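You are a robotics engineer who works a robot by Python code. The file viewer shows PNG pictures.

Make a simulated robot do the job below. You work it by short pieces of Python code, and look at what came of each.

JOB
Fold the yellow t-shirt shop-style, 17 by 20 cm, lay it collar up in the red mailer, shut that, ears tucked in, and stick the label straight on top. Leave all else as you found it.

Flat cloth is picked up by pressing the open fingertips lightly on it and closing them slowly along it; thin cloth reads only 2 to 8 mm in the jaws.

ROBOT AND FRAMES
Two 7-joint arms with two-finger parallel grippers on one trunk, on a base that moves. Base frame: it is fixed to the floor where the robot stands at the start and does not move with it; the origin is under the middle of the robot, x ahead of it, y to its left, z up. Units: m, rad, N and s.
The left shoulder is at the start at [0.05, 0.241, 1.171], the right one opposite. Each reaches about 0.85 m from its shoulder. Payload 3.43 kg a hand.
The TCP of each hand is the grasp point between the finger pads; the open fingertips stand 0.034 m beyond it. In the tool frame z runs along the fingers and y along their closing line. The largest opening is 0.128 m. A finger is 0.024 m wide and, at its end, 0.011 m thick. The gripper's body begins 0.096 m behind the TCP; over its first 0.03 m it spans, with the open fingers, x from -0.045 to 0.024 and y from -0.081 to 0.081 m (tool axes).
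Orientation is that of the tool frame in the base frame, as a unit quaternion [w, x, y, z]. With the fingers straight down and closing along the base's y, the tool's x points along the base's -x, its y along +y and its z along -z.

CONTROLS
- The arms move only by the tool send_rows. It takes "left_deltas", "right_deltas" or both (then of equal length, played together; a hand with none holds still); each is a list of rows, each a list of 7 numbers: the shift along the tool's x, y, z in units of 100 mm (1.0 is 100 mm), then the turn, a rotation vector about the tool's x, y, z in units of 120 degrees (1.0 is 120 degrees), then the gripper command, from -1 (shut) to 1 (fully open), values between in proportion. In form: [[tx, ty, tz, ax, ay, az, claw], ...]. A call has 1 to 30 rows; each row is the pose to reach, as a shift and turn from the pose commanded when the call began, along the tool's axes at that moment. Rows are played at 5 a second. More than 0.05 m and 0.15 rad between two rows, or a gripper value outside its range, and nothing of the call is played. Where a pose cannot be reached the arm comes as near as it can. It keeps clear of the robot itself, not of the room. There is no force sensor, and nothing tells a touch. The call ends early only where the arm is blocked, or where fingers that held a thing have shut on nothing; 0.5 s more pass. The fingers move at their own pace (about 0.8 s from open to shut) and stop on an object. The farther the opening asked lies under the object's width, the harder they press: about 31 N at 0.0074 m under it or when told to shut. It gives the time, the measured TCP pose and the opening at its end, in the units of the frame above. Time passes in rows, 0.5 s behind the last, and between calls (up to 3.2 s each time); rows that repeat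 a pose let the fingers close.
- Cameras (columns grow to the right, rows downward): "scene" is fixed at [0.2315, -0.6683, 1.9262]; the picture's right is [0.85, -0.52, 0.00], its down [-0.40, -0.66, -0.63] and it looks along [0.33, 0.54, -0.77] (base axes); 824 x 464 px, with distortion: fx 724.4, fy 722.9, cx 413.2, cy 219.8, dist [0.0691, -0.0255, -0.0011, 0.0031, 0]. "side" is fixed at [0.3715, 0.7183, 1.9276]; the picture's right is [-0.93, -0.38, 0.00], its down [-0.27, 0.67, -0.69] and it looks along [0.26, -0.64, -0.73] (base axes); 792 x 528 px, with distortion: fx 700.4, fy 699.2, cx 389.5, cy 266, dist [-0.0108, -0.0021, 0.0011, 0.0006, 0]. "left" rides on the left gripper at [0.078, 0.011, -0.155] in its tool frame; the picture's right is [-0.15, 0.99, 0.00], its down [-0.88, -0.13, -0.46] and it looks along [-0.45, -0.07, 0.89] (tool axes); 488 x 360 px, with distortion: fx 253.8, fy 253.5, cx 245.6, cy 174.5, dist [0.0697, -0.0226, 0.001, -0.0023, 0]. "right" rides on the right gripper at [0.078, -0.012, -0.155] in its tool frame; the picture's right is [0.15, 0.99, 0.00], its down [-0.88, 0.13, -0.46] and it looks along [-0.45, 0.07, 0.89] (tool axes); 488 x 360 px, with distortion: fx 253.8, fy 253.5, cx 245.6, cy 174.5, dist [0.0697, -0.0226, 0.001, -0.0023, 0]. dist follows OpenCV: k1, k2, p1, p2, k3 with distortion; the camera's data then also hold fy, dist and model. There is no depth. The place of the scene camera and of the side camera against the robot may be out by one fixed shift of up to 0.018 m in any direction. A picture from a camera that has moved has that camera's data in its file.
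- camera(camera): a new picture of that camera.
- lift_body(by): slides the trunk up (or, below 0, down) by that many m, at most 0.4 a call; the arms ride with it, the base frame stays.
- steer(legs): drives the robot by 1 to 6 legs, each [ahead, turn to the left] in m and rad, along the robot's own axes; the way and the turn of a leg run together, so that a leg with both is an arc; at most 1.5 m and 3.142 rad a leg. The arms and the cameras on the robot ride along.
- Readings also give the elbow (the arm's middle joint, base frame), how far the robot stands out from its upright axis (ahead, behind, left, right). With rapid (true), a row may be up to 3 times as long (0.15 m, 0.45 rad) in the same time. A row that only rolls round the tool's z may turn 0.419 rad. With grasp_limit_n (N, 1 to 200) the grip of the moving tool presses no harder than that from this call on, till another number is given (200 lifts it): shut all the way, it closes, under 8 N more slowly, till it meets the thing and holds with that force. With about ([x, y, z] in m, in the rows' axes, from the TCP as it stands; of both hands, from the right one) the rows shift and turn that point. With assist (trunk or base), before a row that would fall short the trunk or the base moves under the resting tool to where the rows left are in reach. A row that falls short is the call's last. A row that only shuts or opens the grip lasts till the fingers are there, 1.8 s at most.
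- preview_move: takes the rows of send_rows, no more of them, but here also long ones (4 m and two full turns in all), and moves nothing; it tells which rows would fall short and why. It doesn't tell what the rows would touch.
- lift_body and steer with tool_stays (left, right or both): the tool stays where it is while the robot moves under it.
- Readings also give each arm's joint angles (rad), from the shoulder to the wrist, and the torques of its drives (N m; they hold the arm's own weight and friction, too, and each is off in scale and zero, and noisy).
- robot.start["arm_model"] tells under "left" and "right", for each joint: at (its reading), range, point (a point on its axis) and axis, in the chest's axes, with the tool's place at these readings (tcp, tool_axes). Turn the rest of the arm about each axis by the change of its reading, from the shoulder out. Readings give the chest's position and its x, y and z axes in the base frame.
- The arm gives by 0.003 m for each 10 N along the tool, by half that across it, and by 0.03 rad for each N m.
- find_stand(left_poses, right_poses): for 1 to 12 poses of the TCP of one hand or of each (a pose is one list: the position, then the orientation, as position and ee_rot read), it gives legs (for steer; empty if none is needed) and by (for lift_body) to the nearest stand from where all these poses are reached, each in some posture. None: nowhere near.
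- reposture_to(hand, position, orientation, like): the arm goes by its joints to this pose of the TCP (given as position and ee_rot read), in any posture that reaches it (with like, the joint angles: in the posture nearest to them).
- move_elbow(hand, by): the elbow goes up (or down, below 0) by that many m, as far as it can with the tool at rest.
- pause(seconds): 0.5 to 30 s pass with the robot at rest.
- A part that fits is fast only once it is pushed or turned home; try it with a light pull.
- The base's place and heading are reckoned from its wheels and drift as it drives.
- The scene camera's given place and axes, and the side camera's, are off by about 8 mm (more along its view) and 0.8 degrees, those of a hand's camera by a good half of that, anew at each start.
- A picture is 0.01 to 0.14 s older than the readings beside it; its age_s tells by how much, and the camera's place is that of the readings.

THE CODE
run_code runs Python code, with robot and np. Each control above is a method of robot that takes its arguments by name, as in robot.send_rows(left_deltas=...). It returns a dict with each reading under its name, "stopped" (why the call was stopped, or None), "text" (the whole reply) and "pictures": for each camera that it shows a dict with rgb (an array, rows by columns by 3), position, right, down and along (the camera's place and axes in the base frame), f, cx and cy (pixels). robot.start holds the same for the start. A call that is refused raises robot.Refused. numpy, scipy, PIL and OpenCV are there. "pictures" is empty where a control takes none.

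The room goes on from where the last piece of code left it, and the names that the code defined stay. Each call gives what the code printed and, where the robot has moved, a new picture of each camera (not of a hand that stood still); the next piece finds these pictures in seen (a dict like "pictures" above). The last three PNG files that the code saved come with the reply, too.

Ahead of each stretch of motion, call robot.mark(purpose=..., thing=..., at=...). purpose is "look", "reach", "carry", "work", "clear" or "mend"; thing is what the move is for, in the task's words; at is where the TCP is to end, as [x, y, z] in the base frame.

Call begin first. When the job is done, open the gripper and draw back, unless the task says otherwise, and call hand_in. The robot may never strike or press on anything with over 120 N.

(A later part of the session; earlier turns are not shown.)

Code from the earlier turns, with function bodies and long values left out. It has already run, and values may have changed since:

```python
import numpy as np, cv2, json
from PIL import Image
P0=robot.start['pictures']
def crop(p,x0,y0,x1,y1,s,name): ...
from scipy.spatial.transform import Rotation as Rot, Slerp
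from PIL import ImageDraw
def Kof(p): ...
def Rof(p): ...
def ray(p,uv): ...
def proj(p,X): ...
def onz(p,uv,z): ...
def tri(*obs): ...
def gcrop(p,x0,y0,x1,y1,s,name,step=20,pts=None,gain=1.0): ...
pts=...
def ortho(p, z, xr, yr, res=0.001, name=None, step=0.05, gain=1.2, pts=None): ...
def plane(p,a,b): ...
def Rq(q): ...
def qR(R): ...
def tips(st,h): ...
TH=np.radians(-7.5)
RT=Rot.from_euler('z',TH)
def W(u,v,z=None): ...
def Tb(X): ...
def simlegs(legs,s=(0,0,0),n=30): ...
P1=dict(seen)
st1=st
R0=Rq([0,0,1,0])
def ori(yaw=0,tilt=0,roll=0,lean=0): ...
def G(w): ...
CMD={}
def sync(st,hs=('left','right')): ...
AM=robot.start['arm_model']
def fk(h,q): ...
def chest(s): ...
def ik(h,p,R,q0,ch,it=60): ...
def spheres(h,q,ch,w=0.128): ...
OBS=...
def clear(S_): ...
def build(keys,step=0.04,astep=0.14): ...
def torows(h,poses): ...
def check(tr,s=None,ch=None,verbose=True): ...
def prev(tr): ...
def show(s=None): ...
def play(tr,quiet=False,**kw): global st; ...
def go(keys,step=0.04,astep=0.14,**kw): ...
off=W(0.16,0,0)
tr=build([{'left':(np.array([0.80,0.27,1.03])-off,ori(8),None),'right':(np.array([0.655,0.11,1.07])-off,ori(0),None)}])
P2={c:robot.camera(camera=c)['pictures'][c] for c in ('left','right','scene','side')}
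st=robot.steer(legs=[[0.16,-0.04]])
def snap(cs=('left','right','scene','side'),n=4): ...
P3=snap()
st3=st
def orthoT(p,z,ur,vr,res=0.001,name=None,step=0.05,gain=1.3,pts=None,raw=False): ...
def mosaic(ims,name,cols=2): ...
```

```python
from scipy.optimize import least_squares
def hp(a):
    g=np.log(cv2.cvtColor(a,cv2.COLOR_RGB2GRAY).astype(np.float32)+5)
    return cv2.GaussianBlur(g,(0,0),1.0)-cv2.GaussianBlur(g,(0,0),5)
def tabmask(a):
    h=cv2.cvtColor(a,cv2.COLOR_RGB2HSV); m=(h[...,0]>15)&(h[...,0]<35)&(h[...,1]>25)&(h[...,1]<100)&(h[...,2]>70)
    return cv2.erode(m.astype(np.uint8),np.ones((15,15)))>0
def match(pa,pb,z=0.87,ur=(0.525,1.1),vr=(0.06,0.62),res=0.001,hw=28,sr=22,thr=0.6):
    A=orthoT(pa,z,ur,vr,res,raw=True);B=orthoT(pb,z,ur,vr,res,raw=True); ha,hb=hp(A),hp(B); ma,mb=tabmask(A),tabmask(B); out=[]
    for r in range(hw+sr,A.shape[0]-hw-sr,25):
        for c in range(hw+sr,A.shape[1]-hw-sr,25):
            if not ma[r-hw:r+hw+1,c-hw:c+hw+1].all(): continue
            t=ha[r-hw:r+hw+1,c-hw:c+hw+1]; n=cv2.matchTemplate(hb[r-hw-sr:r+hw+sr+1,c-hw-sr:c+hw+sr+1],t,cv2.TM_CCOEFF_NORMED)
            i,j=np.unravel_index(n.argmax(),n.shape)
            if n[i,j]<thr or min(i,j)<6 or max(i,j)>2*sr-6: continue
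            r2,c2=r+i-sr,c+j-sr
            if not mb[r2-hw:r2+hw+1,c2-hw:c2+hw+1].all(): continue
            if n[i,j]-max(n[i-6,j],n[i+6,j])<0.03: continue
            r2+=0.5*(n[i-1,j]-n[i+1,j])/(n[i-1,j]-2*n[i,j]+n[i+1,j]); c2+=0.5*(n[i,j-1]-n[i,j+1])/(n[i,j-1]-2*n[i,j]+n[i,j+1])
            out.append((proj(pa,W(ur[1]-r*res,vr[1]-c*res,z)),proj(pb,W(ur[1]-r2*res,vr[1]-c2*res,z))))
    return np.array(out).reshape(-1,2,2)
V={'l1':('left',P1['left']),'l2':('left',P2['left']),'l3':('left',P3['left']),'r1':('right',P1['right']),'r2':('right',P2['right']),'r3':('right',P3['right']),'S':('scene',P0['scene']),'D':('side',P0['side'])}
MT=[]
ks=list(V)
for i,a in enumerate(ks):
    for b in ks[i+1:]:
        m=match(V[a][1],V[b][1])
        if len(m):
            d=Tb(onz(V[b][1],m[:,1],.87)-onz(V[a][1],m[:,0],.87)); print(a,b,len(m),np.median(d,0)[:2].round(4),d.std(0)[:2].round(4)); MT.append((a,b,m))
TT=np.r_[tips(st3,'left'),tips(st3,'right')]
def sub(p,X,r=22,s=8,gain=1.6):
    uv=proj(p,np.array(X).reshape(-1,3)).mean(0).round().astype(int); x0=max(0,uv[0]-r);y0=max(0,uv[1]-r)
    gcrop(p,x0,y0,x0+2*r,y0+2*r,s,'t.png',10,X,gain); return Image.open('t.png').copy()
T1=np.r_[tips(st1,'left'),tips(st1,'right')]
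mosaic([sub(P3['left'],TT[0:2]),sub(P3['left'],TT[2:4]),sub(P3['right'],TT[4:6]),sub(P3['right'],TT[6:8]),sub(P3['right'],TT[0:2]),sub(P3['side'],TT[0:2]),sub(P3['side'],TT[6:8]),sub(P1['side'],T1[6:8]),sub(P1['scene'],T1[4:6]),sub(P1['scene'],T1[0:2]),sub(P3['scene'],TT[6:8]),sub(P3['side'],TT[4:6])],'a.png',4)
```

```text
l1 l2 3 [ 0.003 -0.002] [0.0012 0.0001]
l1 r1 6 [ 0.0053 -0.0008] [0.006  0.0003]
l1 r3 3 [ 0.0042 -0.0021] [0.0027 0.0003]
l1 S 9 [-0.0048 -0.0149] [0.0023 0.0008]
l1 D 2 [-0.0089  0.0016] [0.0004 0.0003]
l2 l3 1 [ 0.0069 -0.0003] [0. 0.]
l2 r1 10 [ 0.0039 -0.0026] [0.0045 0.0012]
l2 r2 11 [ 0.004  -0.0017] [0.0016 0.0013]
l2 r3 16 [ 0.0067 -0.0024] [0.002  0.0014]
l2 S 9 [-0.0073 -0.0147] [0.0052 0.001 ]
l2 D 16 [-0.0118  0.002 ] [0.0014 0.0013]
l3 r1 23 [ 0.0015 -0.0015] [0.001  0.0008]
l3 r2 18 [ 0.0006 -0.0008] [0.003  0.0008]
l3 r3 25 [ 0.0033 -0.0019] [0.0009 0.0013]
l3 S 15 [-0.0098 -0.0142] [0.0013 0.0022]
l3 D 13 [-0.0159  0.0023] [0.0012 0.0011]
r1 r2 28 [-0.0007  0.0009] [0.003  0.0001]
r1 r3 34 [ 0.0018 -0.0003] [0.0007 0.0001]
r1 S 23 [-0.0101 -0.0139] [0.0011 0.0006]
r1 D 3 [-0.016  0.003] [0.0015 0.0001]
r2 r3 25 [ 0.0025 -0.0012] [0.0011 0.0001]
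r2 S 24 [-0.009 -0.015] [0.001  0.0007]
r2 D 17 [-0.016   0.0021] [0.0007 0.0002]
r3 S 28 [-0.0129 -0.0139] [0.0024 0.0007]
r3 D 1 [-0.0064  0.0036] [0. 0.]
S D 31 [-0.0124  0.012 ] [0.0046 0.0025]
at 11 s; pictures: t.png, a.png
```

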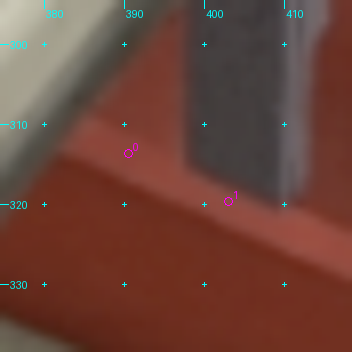

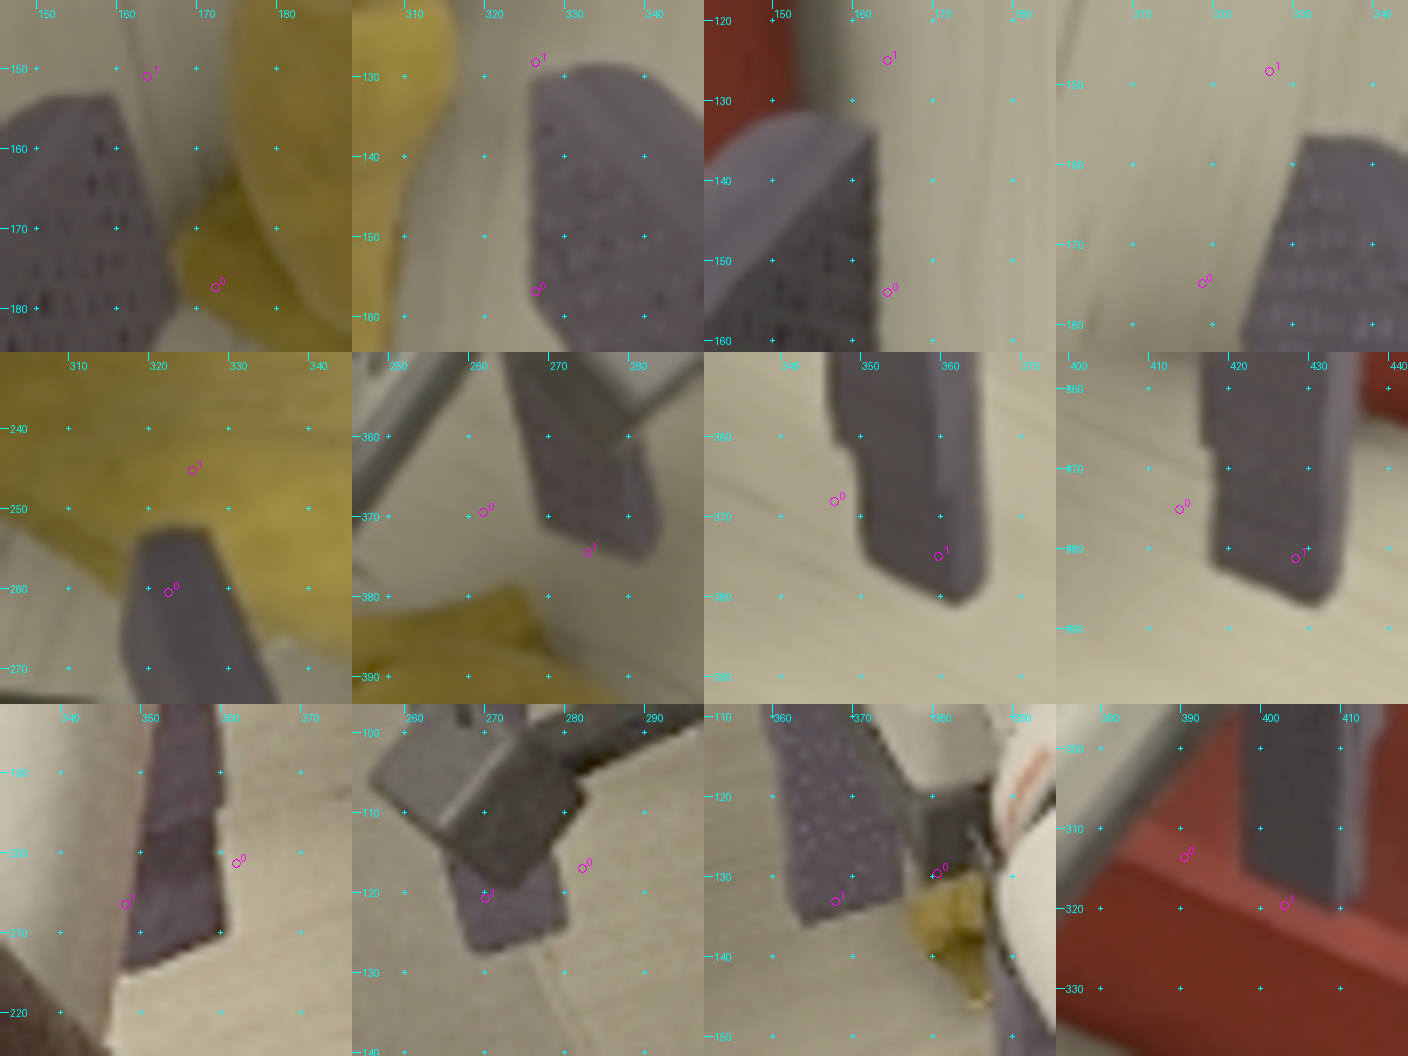

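```python
def corr(p,x):
    q=dict(p); M=Rof(p); U,_,Vt=np.linalg.svd(M); M=U@Vt
    q['position']=np.array(p['position'])+x[:3]@M
    M2=Rot.from_rotvec(x[3:6]).as_matrix().T@M
    q['right'],q['down'],q['along']=M2; return q
def shiftcam(p,o,c):
    q=dict(p); Rz=Rot.from_euler('z',o[2]); 
    q['position']=Rz.apply(p['position']-c)+c+np.r_[o[:2],0]
    for k in('right','down','along'): q[k]=Rz.apply(p[k])
    return q
def tipp(s,h,i,outer=False):
    p=np.array(s[h+'_position']);R=Rq(s[h+'_ee_rot']);w=s[h+'_grip_width']/2+(0.009 if outer else 0)
    sy=(-1,-1,1,1)[i]; sx=(-1,1,-1,1)[i]
    return p+R.apply([sx*0.0115,sy*w,0.034])
OB=[('l3',st3,'left',i,False,uv,0.5) for i,uv in enumerate([(167.7,178.7),(159.5,153.3),(325.8,158.3),(325.8,130.3)])]
OB+=[('r3',st3,'right',i,False,uv,0.5) for i,uv in enumerate([(163.3,162.0),(163.2,133.5),(323.7,181.5),(331.7,156.3)])]
OB+=[('D',st3,'left',0,False,(269.5,371.5),1),('D',st3,'left',1,False,(281,376),1),('D',st3,'right',0,False,(397.7,315),1),('D',st3,'right',1,False,(409.5,320),1),
('D',st3,'right',2,True,(350.8,375.3),1),('D',st3,'right',3,True,(362,381),1),('D',st1,'right',2,True,(417.7,382),1),('D',st1,'right',3,True,(430,387.3),1),
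('S',st3,'right',2,False,(376.5,132.5),1),('S',st3,'right',3,False,(363.8,136.3),1),('S',st1,'right',0,True,(361,210.3),1),('S',st1,'right',1,True,(348,215),1),('S',st1,'left',0,True,(280.3,124.3),1),('S',st1,'left',1,True,(268.5,127.7),1)]
CI={'left':0,'right':6,'scene':12,'side':18}; c1=np.array(st1['chest position'])
def cams(x):
    out={}
    for k,(c,p) in V.items():
        q=corr(p,x[CI[c]:CI[c]+6])
        if k[-1] in '12': q=shiftcam(q,x[24:27],c1)
        out[k]=q
    return out
SD=[v[:2] for k,v in pts.items() if k not in('ream',) and not k.startswith('shirt')]
def resid(x):
    C=cams(x); z=x[27]; r=[]
    for a,b,m in MT:
        d=Tb(onz(C[a],m[:,0],z)-onz(C[b],m[:,1],z)); r+=list(d[:,0]/0.002)+list(d[:,1]/0.001)
    for k,s,h,i,o,uv,sg in OB:
        X=tipp(s,h,i,o)
        if s is st1: X=Rot.from_euler('z',x[26]).apply(X-c1)+c1+np.r_[x[24:26],0]
        r+=list((proj(C[k],X)-uv)/sg)
    for (_,a),(_,b) in SD:
        n=np.cross(ray(C['S'],a),ray(C['D'],b)); r.append(n@(C['S']['position']-C['D']['position'])/np.linalg.norm(n)/0.002)
    r+=list(x[:28]/np.array(([.004]*3+[.008]*3)*2+([.012]*3+[.014]*3)*2+[.003,.003,.005,1e3]))
    return np.array(r)
x0=np.zeros(28);x0[27]=.87
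sol=least_squares(resid,x0,loss='soft_l1',x_scale=0.01); XC=sol.x
print(XC[:24].reshape(4,6),XC[24:],np.sqrt(np.mean(sol.fun**2)),np.sqrt(np.diag(np.linalg.inv(sol.jac.T@sol.jac)))[27])
CAL={c:XC[i:i+6].copy() for c,i in CI.items()}; ZT=XC[27]
def cal(P): return {c:corr(p,CAL[c]) for c,p in P.items() if c in CAL}
_snap=snap
def snap(cs=('left','right','scene','side'),n=3): return cal(_snap(cs,n))
Q0=cal(P0);Q3=cal(P3);Q2=cal(P2)
for k,v in pts.items():
    X,e=tri((Q0['scene'],v[0][1]),(Q0['side'],v[1][1])); print(k,Tb(X),e)
print('L/R: near hem corner',Tb(tri((Q3['left'],(315,121)),(Q0['scene'],(399,106)),(Q0['side'],(233,477)))[0]))
print('far hem corner',Tb(tri((Q3['left'],(295,211)),(Q3['right'],(361,272)),(Q0['side'],(172,443)))[0]))
print('sleeve?',Tb(tri((Q3['left'],(338,87)),(Q3['right'],(422,197)),(Q0['side'],(238,505)))[0]))
print('collar tip',Tb(tri((Q3['left'],(276,58)),(Q3['right'],(383,170)),(Q0['side'],(279,483)))[0]))
```

```text
[[ 0.0023 -0.0016  0.0044  0.0005 -0.0009 -0.0022]
 [-0.0018 -0.0063  0.0069  0.0014  0.0018  0.0065]
 [ 0.0118 -0.0089  0.007  -0.0036 -0.0054  0.0135]
 [-0.0012  0.001   0.0009  0.0031 -0.0078  0.0043]] [ 0.0009 -0.0009  0.001   0.857 ] 0.8377393891165676 0.0006221369393065594
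FL top [0.558  0.0531 0.9362] [0.0005, 0.0005]
FL bot [0.559  0.0552 0.863 ] [0.0001, 0.0001]
FR top [ 0.5583 -0.2043  0.9329] [0.0003, 0.0003]
FR bot [ 0.5576 -0.2068  0.863 ] [0.0011, 0.0011]
BL top [0.7632 0.053  0.9336] [0.0001, 0.0001]
BR top [ 0.7615 -0.2077  0.9308] [0.0001, 0.0001]
lid L crease [0.7617 0.0401 1.1326] [0.0009, 0.0009]
lid R crease [ 0.7602 -0.1924  1.1309] [0.0001, 0.0001]
flap L [0.7613 0.0504 1.2118] [0.0005, 0.0005]
flap R [ 0.7608 -0.202   1.2104] [0.0004, 0.0004]
wing L [0.7614 0.1002 1.1207] [0.0006, 0.0006]
wing R [ 0.7603 -0.2541  1.1189] [0.0006, 0.0006]
ear R tip [ 0.76   -0.2686  1.147 ] [0.0003, 0.0003]
ream [1.116  0.0246 0.9081] [0.0012, 0.0012]
shirt hemcorner [0.8992 0.4332 0.8714] [0.0019, 0.0019]
shirt p2 [0.7304 0.4627 0.8766] [0.0002, 0.0002]
shirt p3 [0.8413 0.2424 0.864 ] [0.0011, 0.0011]
L/R: near hem corner [0.7607 0.4357 0.8966]
far hem corner [0.9017 0.4268 0.8717]
sleeve? [0.7292 0.4632 0.8813]
collar tip [0.6974 0.3969 0.8702]
at 11 s; pictures: none, as the robot has not moved
```

```python
ZT=0.859
def tip(u,v,z,R,back=0.0): return W(u,v,z)-R.apply([0,0,0.034+back])
Rg=ori(8,0,0,-25)
tr=build([{'left':(tip(0.776,0.425,0.885,Rg,0.06),Rg,0.06)}],step=0.03)
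check(tr)
robot.mark(purpose='reach',thing='hem corner of the yellow t-shirt',at=tip(0.776,0.425,0.885,Rg).tolist())
play(tr)
Q4=snap(('left','side'))
def view(p,X,r=70,s=6,name='a.png',gain=1.5,pts=None,step=20,ry=None):
    uv=proj(p,np.array(X).reshape(-1,3)).mean(0).round().astype(int); H,Wd=p['rgb'].shape[:2]; ry=ry or r
    x0=int(np.clip(uv[0]-r,0,max(0,Wd-2*r)));y0=int(np.clip(uv[1]-ry,0,max(0,H-2*ry)))
    gcrop(p,x0,y0,min(Wd,x0+2*r),min(H,y0+2*ry),s,name,step,pts,gain)
view(Q4['left'],W(0.79,0.41,0.885),100,6,pts=[W(0.7607,0.4357,0.8966),W(0.9017,0.4268,0.8717)],ry=90)
```

```text
left n 5 ikerr 0.0000 {'wall': (0.038, 4)} q [ 1.4   0.91 -1.28  1.59 -1.37  1.41 -2.36] elbowT [0.508 0.727 1.141]
arm-arm (0.085, 0)
left T [0.7706 0.4636 0.9696] err [ 0.0001 -0.0007 -0.0006] rot 0.002 w 0.06 elbowT [0.509 0.727 1.14 ] q [ 1.39  0.91 -1.27  1.59 -1.37  1.41 -2.35]
right T [0.6287 0.1838 1.0697] err [ 0.0007 -0.     -0.0001] rot 0.000 w 0.128 elbowT [ 0.573 -0.11   1.283] q [ 1.98  0.47 -1.58  1.9  -1.18  1.62 -1.66]
t 13.5 chestT [0.258 0.251 1.171] stopped None
at 14 s; pictures: scene, left, side, a.png
```

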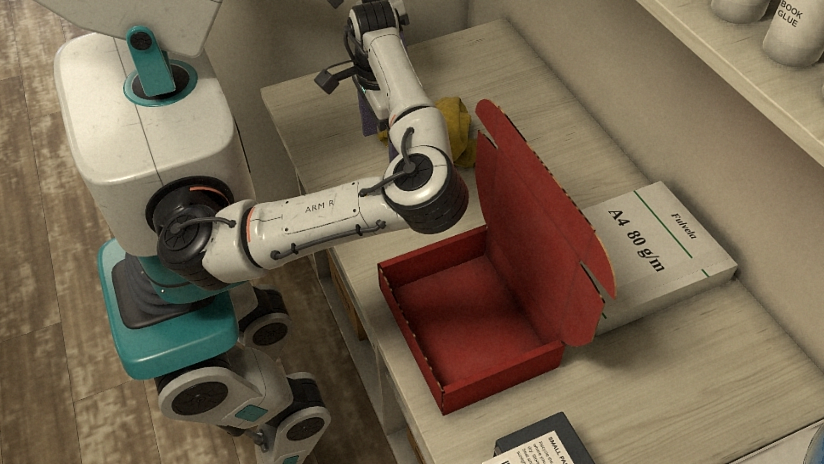

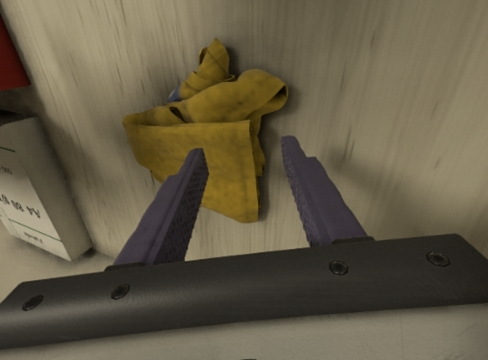

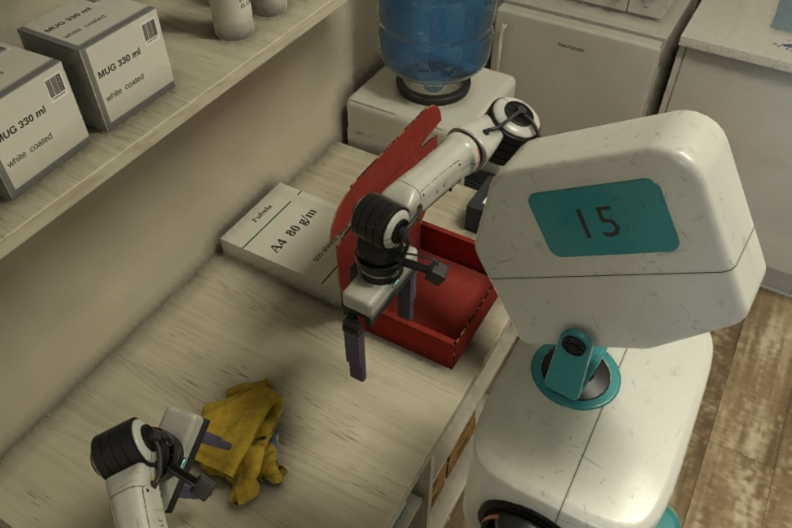

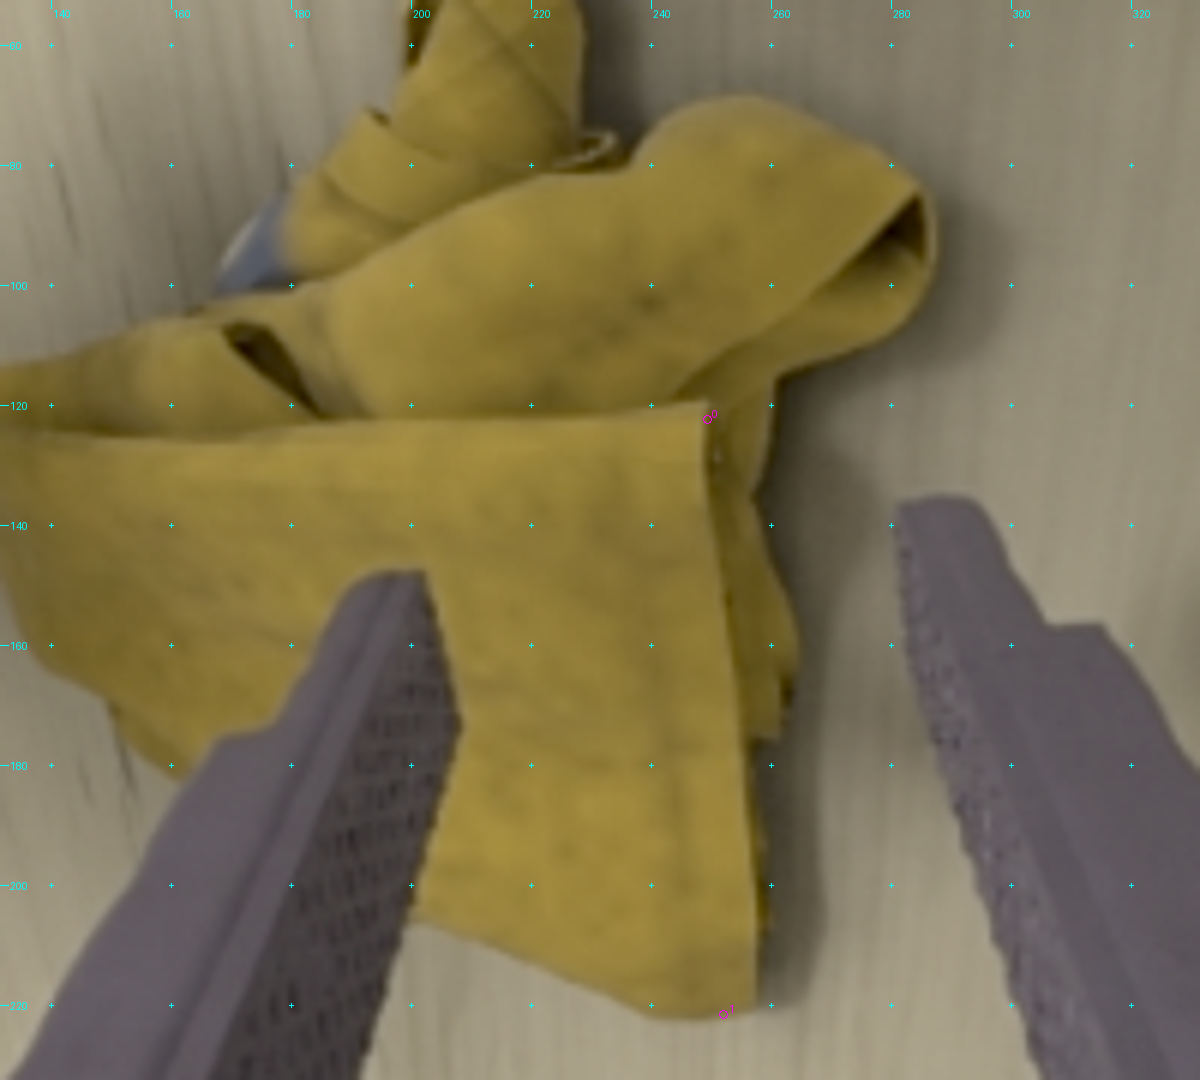

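```python
pg=tip(0.778,0.415,0.884,Rg)
tr=build([{'left':(tip(0.778,0.417,0.884,Rg,0.02),Rg,0.06)},{'left':(pg,Rg,0.06),'n':2},{'left':(pg,Rg,0.0),'n':7}],step=0.025)
check(tr)
play(tr)
Q5=snap(('left',),1)
robot.mark(purpose='work',thing='yellow t-shirt: lift it by the hem corner',at=W(0.72,0.44,1.05).tolist())
go([{'left':(pg+W(0,0.005,0.02),Rg,0),'n':2},{'left':(W(0.74,0.44,1.03),ori(15,10,0,-20),0)}],step=0.03)
view(Q5['left'],pg,120,4,'a.png')
```

```text
left n 11 ikerr 0.0001 {'wall': (0.044, 0)} q [ 1.31  0.83 -1.32  1.58 -1.45  1.29 -2.32] elbowT [0.522 0.709 1.117]
arm-arm (0.208, 1)
left T [0.7758 0.4287 0.9148] err [-0.0002 -0.0005 -0.    ] rot 0.004 w 0.0084 elbowT [0.522 0.709 1.116] q [ 1.3   0.83 -1.32  1.58 -1.46  1.3  -2.32]
right T [0.6286 0.1838 1.0697] err [ 0.0006 -0.     -0.0001] rot 0.000 w 0.128 elbowT [ 0.573 -0.11   1.283] q [ 1.98  0.47 -1.58  1.9  -1.18  1.62 -1.66]
t 18.6 chestT [0.258 0.251 1.171] stopped None
left T [0.7397 0.44   1.0301] err [-0.0003  0.      0.0001] rot 0.005 w 0.0084 elbowT [0.5   0.736 1.17 ] q [ 1.54  0.96 -1.28  1.92 -1.53  1.44 -1.95]
right T [0.6288 0.1839 1.0698] err [0.0008 0.0001 0.    ] rot 0.000 w 0.128 elbowT [ 0.572 -0.11   1.282] q [ 1.98  0.47 -1.57  1.9  -1.17  1.62 -1.66]
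t 20.4 chestT [0.258 0.251 1.169] stopped None
at 21 s; pictures: scene, left, side, a.png
```

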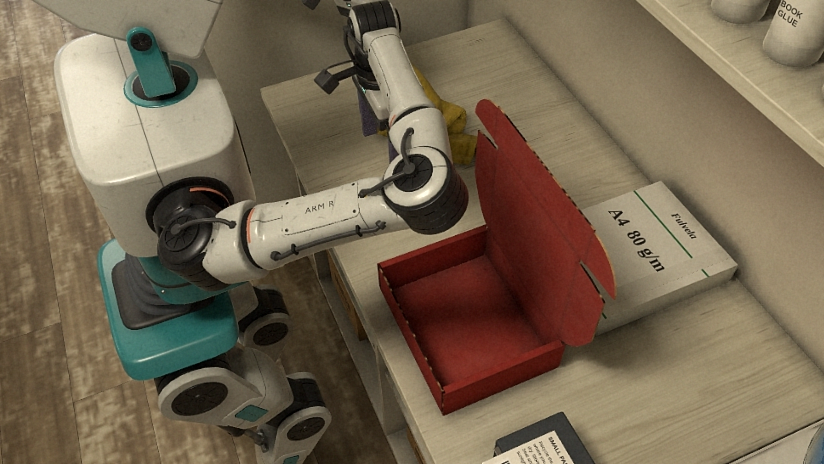

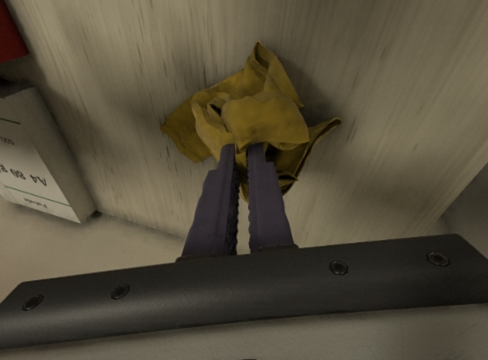

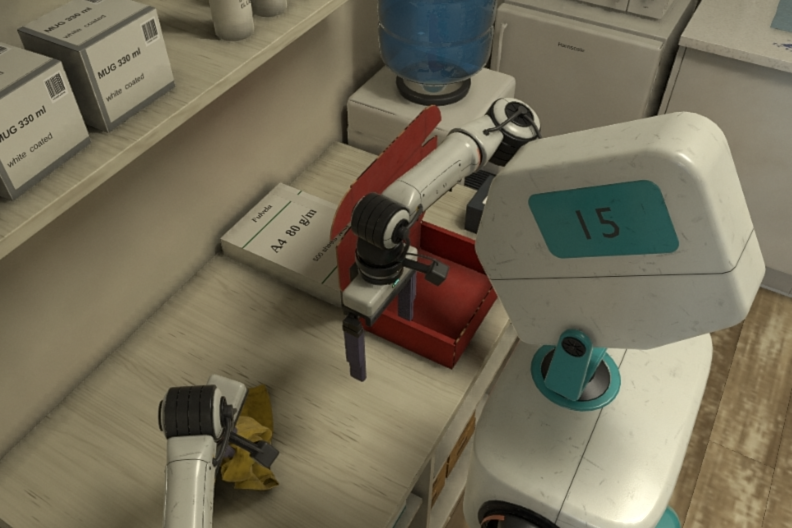

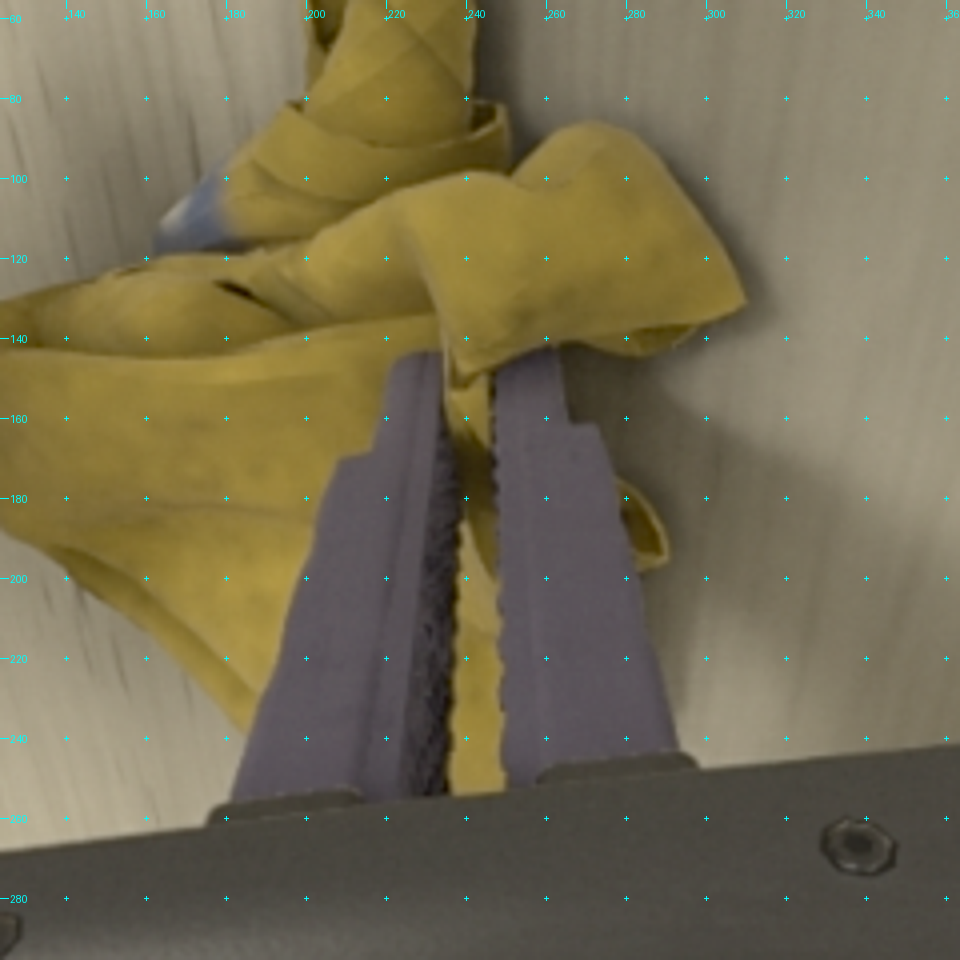

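```python
Q6=snap()
view(Q6['left'],W(0.75,0.42,0.97),110,5,'a.png',ry=95,gain=1.7)
view(Q6['right'],W(0.76,0.40,0.93),110,5,'b.png',ry=85,gain=1.7)
```

```text
at 22 s; pictures: a.png, b.png
```

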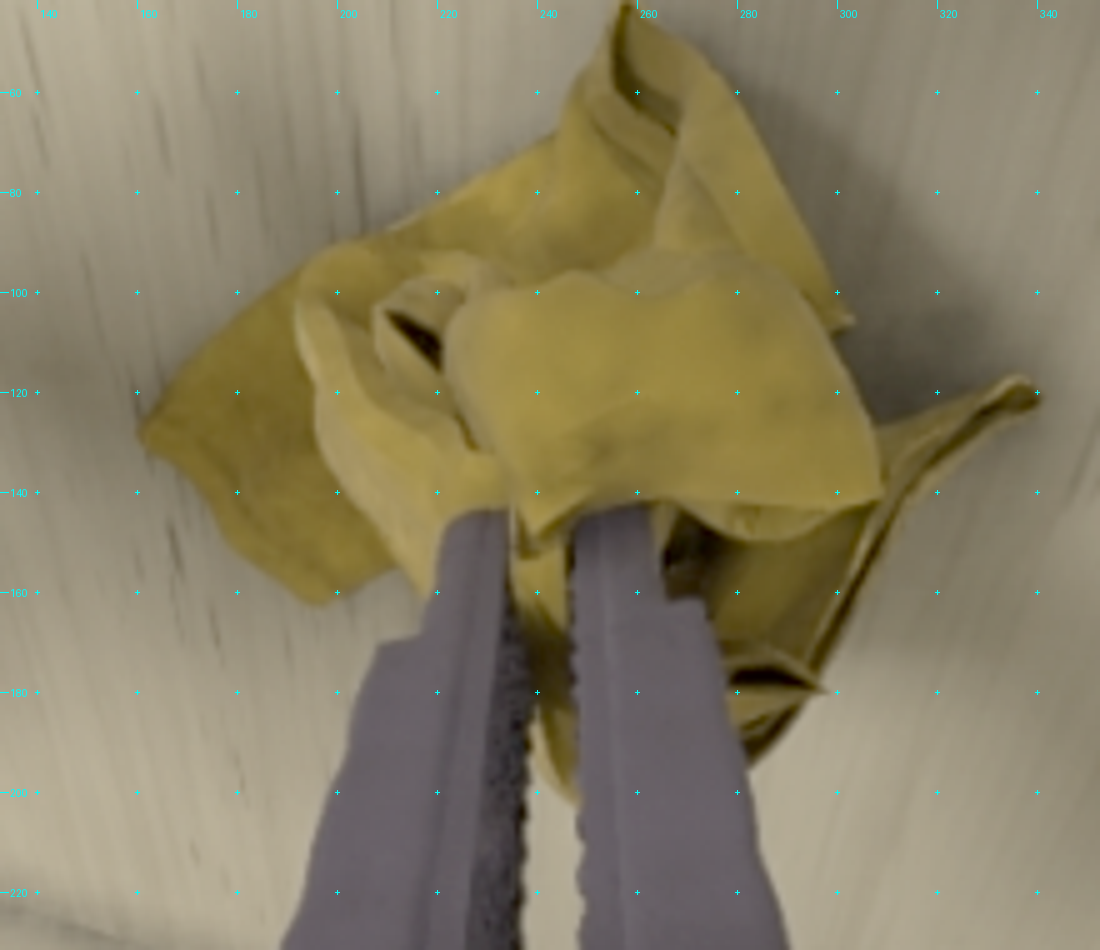

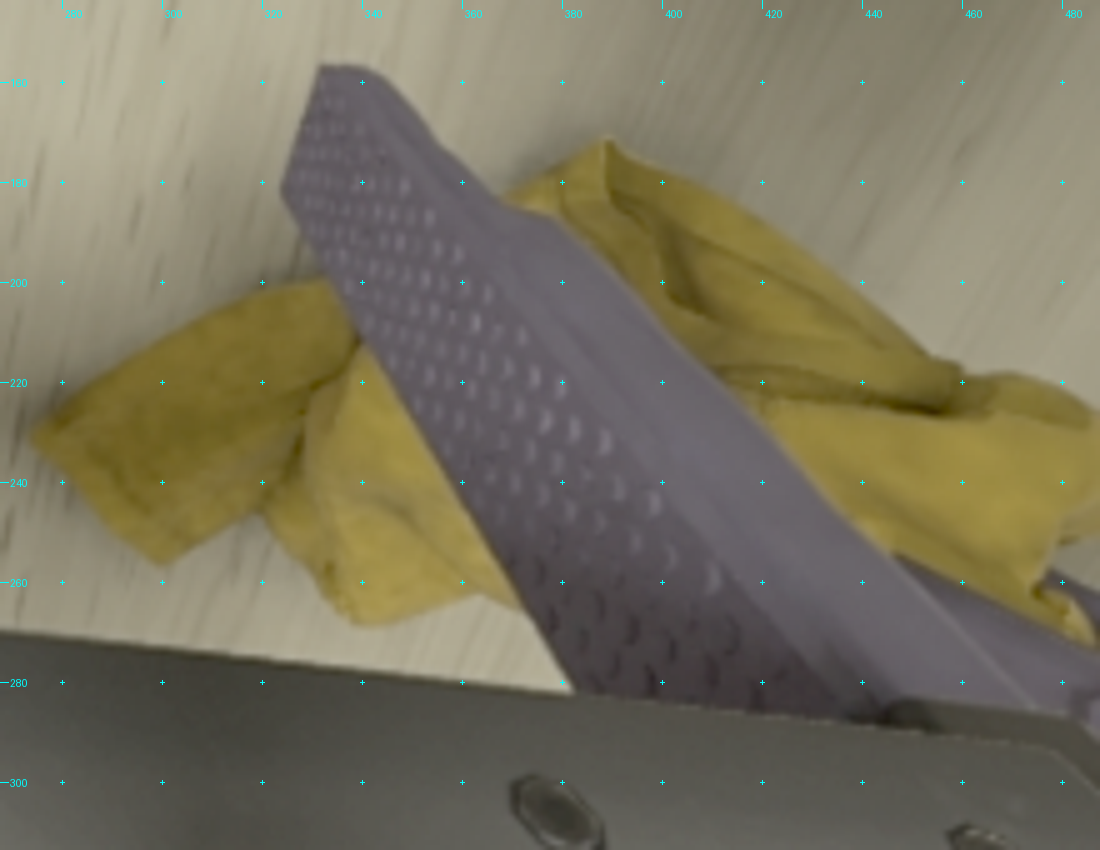

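```python
def T3(*o):
    X,e=tri(*o); return Tb(X).round(4),e
L_,R_=Q6['left'],Q6['right']
print('S2 tip',T3((L_,(160,128)),(R_,(274,231))))
print('S2 low',T3((L_,(196,162)),(R_,(300,256))))
print('collar R',T3((L_,(257,42)),(R_,(389,172))))
print('collar L',T3((L_,(303,106)),(R_,(459,217))))
for uv in [(175,110),(192,95),(215,85),(243,69)]: print(uv,Tb(onz(L_,uv,0.865)))
for uv in [(300,210),(320,201),(333,199),(368,181)]: print(uv,Tb(onz(R_,uv,0.865)))
mosaic([orthoT(p,0.865,(0.66,0.95),(0.2,0.56),0.0006) for p in (L_,R_,Q6['side'],Q6['scene'])],'a.png')
```

```text
S2 tip (array([0.837 , 0.2548, 0.8653]), [0.0014, 0.0014])
S2 low (array([0.8865, 0.3107, 0.8674]), [0.0006, 0.0006])
collar R (array([0.6973, 0.4021, 0.8782]), [0.0006, 0.0006])
collar L (array([0.7212, 0.4644, 0.947 ]), [0.0016, 0.0016])
(175, 110) [0.8024 0.2851 0.865 ]
(192, 95) [0.7748 0.3145 0.865 ]
(215, 85) [0.7555 0.348  0.865 ]
(243, 69) [0.7309 0.3838 0.865 ]
(300, 210) [0.7867 0.2911 0.865 ]
(320, 201) [0.7656 0.32   0.865 ]
(333, 199) [0.7595 0.3399 0.865 ]
(368, 181) [0.721  0.3849 0.865 ]
at 22 s; pictures: a.png
```

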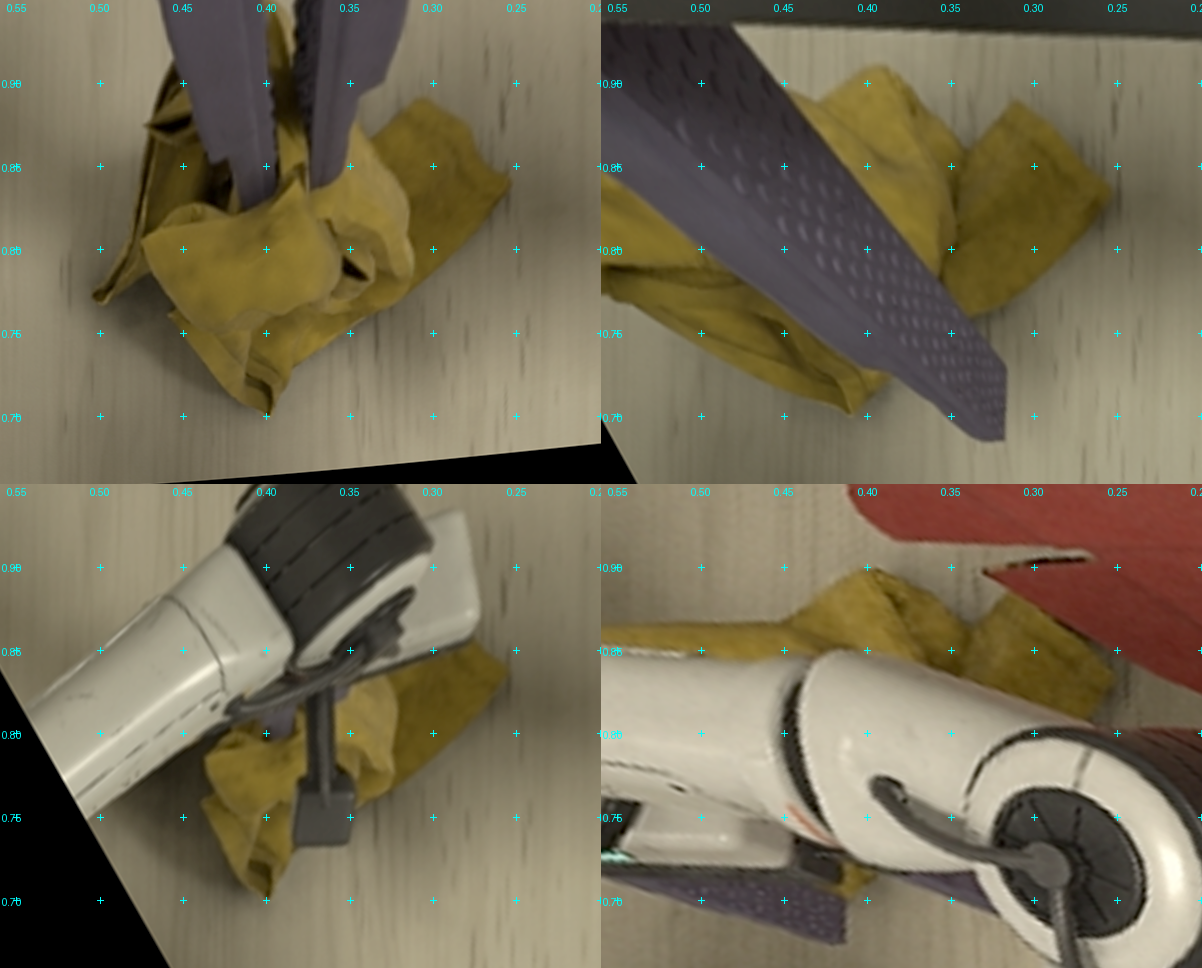

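```python
RL=ori(20,25,0,-15); RR=ori(-49,0,0,25)
tr=build([{'left':(W(0.715,0.49,1.10),RL,0),'right':(tip(0.76,0.33,0.87,RR,0.10),RR,0.05)}],step=0.025)
check(tr)
```

```text
left n 7 ikerr 0.0000 {'wall': (0.007, 6)} q [ 1.71  1.08 -1.23  2.14 -1.64  1.59 -1.8 ] elbowT [0.465 0.758 1.198]
right n 7 ikerr 0.0000 {} q [ 1.84  0.32 -1.74  1.85 -1.68  1.12 -0.69] elbowT [ 0.601 -0.068  1.246]
arm-arm (0.113, 6)
at 22 s; pictures: none, as the robot has not moved
```

```python
Q1=cal(P1)
print('wall',[Tb(onz(Q0['scene'],uv,0)).round(3) for uv in((213,279),(222,281),(231,273),(281,257))],[Tb(onz(Q0['left'],uv,0)).round(3) for uv in((396,35),(393,50),(375,130))],[Tb(onz(Q1['right'],uv,0)).round(3) for uv in((417,40),(390,103))])
print('glue',T3((Q0['scene'],(795,48)),(Q0['side'],(233,31))))
for z in (1.3,1.35,1.4,1.45): print(z,[Tb(onz(Q0[c],uv,z))[:2].round(3) for c,uv in (('scene',(655,0)),('scene',(824,147)),('side',(0,243)),('side',(335,0)))])
for tgt,RL in (((0.75,0.48,1.10),ori(20,15,0,-8)),((0.76,0.47,1.10),ori(20,20,0,-10)),((0.74,0.47,1.10),ori(20,10,0,-5))):
    check(build([{'left':(W(*tgt),RL,0),'right':(tip(0.76,0.33,0.87,RR,0.10),RR,0.05)}],step=0.025))
gcrop(Q0['side'],0,0,360,270,3,'a.png')
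```

```text
wall [array([0.267, 0.859, 0.   ]), array([0.291, 0.839, 0.   ]), array([0.326, 0.857, 0.   ]), array([0.492, 0.851, 0.   ])] [array([0.277, 0.845, 0.   ]), array([0.329, 0.847, 0.   ]), array([0.663, 0.852, 0.   ])] [array([0.32 , 0.853, 0.   ]), array([0.58 , 0.859, 0.   ])]
glue (array([ 1.1031, -0.1117,  1.3124]), [0.0024, 0.0024])
1.3 [array([1.018, 0.068]), array([ 1.016, -0.261]), array([1.036, 0.456]), array([ 1.027, -0.326])]
1.35 [array([0.963, 0.012]), array([ 0.961, -0.29 ]), array([0.976, 0.48 ]), array([ 0.967, -0.239])]
1.4 [array([ 0.908, -0.043]), array([ 0.907, -0.319]), array([0.915, 0.504]), array([ 0.907, -0.153])]
1.45 [array([ 0.853, -0.098]), array([ 0.852, -0.348]), array([0.854, 0.529]), array([ 0.847, -0.066])]
left n 7 ikerr 0.0000 {'wall': (0.032, 0)} q [ 1.75  0.86 -1.3   1.82 -1.57  1.74 -1.86] elbowT [0.518 0.716 1.214]
right n 7 ikerr 0.0000 {} q [ 1.84  0.32 -1.74  1.85 -1.68  1.12 -0.69] elbowT [ 0.601 -0.068  1.246]
arm-arm (0.107, 4)
left n 7 ikerr 0.0000 {'wall': (0.032, 0)} q [ 1.74  0.86 -1.3   1.87 -1.64  1.68 -1.83] elbowT [0.518 0.717 1.212]
right n 7 ikerr 0.0000 {} q [ 1.84  0.32 -1.74  1.85 -1.68  1.12 -0.69] elbowT [ 0.601 -0.068  1.246]
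arm-arm (0.1, 4)
left n 7 ikerr 0.0000 {'wall': (0.034, 0)} q [ 1.77  0.8  -1.31  1.76 -1.5   1.81 -1.83] elbowT [0.531 0.702 1.22 ]
right n 7 ikerr 0.0000 {} q [ 1.84  0.32 -1.74  1.85 -1.68  1.12 -0.69] elbowT [ 0.601 -0.068  1.246]
arm-arm (0.099, 4)
at 22 s; pictures: a.png
```

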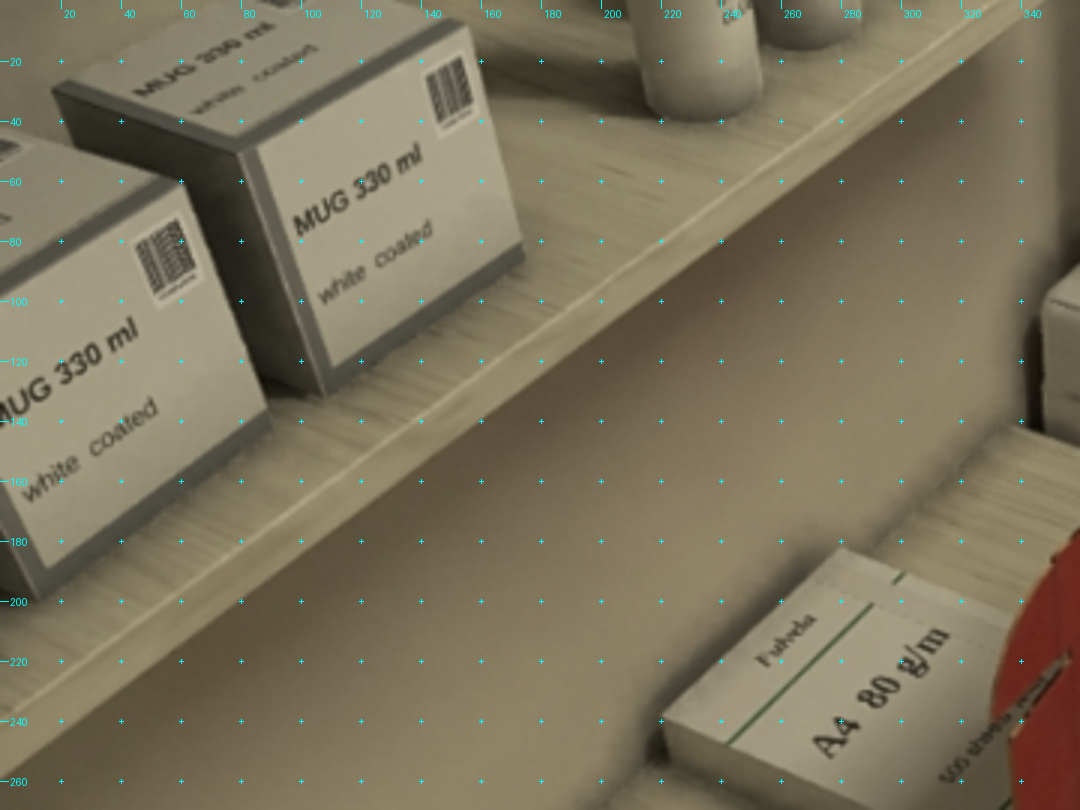

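```python
OBS['wall']=((0.26,0.84,0),(1.3,1,3)); OBS['shelf']=((0.895,-1,1.32),(1.2,1,1.7))
RL=ori(20,15,0,-8)
robot.mark(purpose='reach',thing='shoulder of the yellow t-shirt',at=tip(0.76,0.33,0.865,RR).tolist())
go([{'left':(W(0.75,0.485,1.095),RL,0),'right':(tip(0.76,0.33,0.87,RR,0.10),RR,0.05)}],step=0.025)
Q7=snap()
view(Q7['left'],W(0.77,0.38,0.9),100,5,'a.png',ry=90,gain=1.7)
view(Q7['right'],W(0.77,0.36,0.89),130,4,'b.png',ry=110,gain=1.7)
```

```text
left T [0.7502 0.4843 1.0954] err [ 0.0002 -0.0007  0.0004] rot 0.006 w 0.0084 elbowT [0.516 0.718 1.211] q [ 1.74  0.87 -1.29  1.82 -1.57  1.73 -1.87]
right T [0.7177 0.2928 0.9912] err [ 0.0005 -0.0001 -0.0002] rot 0.006 w 0.0498 elbowT [ 0.601 -0.068  1.244] q [ 1.83  0.32 -1.74  1.85 -1.68  1.13 -0.7 ]
t 23.4 chestT [0.258 0.25  1.171] stopped None
at 24 s; pictures: scene, right, left, side, a.png, b.png
```

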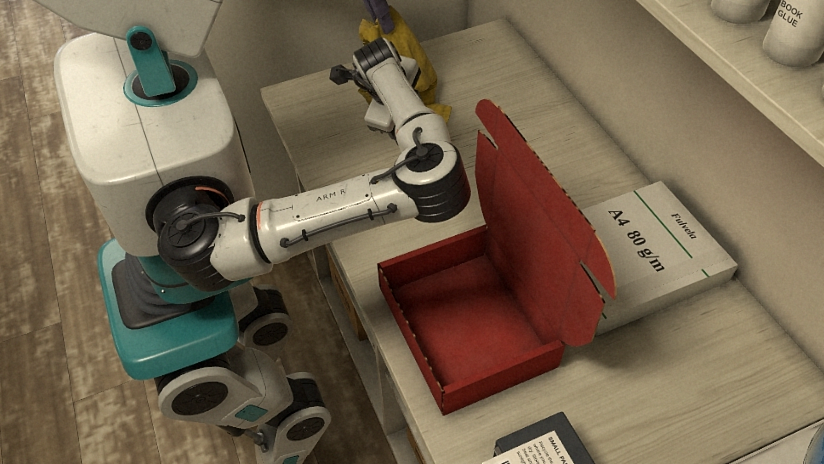

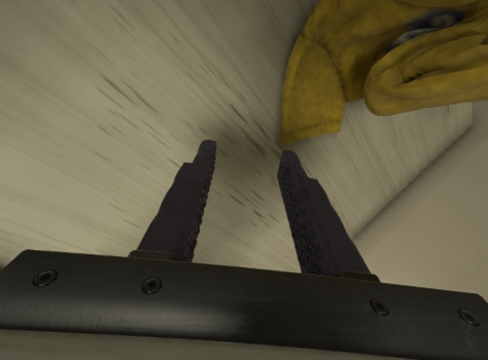

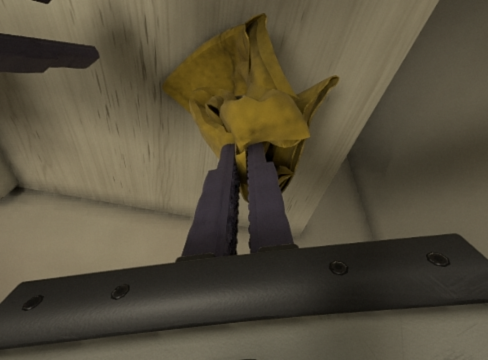

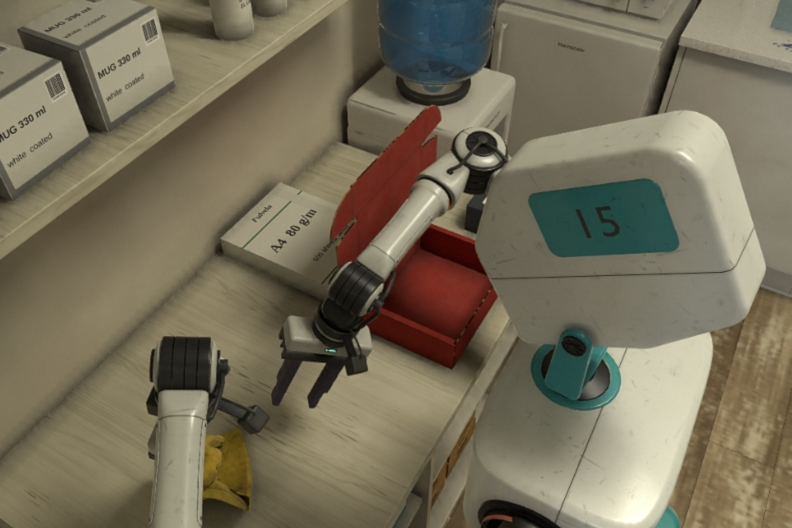

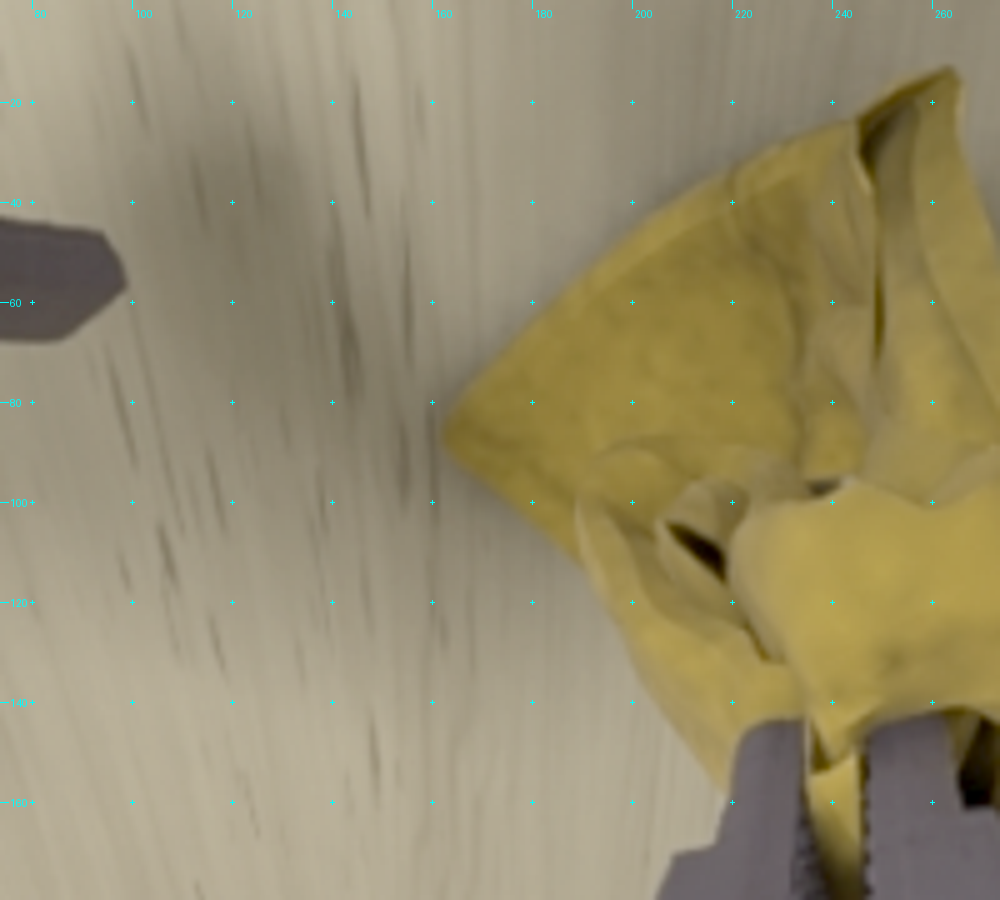

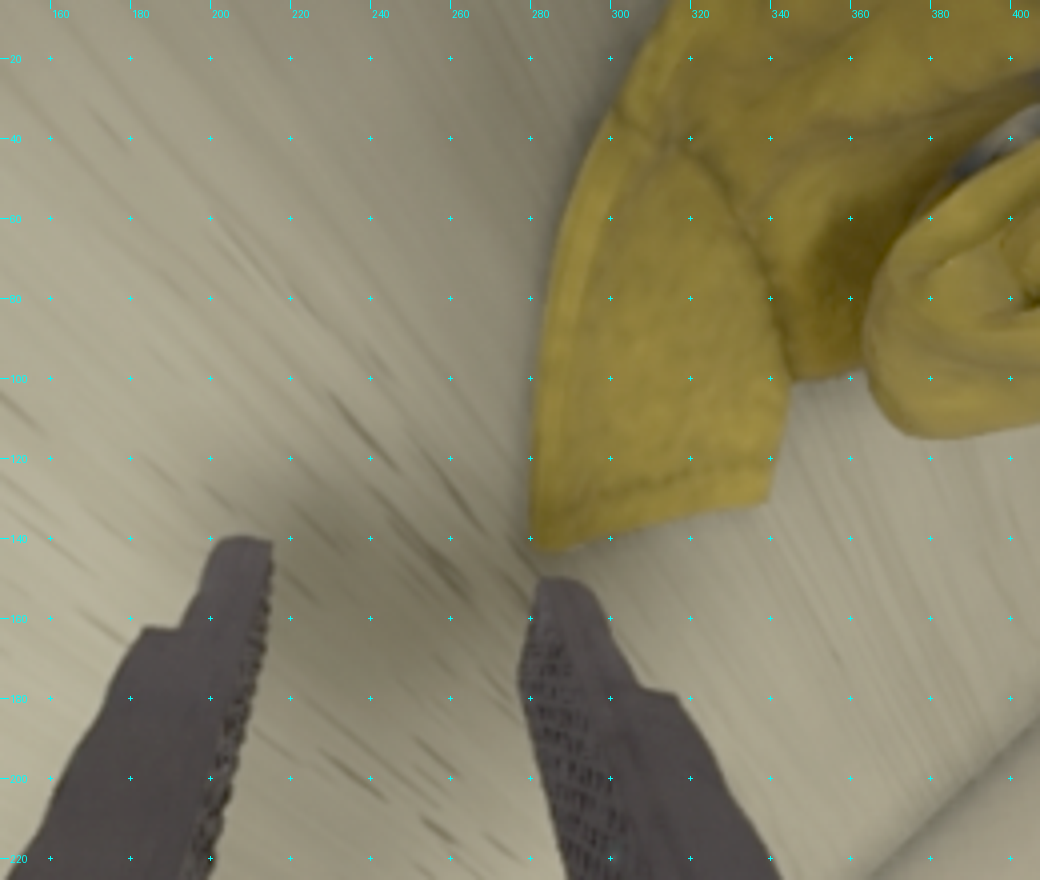

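```python
L_,R_=Q7['left'],Q7['right']
print('shoulder',T3((L_,(219,33)),(R_,(301,34))))
print('seam in',T3((L_,(232,58)),(R_,(327,50))))
print('S2 tip',T3((L_,(162,87)),(R_,(283,143))))
print('collar R',T3((L_,(263,13)),(Q7['side'],(249,509))))
for uv in [(315,0),(301,34),(287,65),(281,110)]: print(uv,Tb(onz(R_,uv,0.868)))
for uv in [(243,24),(219,33),(200,48),(180,66)]: print(uv,Tb(onz(L_,uv,0.868)))
```

```text
shoulder (array([0.7297, 0.4292, 0.8792]), [0.0002, 0.0002])
seam in (array([0.7586, 0.4467, 0.8804]), [0.0044, 0.0044])
S2 tip (array([0.8212, 0.3507, 0.8666]), [0.0, 0.0])
collar R (array([0.6885, 0.4765, 0.9341]), [0.001, 0.001])
(315, 0) [0.7211 0.4628 0.868 ]
(301, 34) [0.735  0.4351 0.868 ]
(287, 65) [0.7477 0.4062 0.868 ]
(281, 110) [0.7826 0.3729 0.868 ]
(243, 24) [0.7177 0.4554 0.868 ]
(219, 33) [0.7331 0.4275 0.868 ]
(200, 48) [0.7553 0.4046 0.868 ]
(180, 66) [0.7841 0.3781 0.868 ]
at 24 s; pictures: none, as the robot has not moved
```

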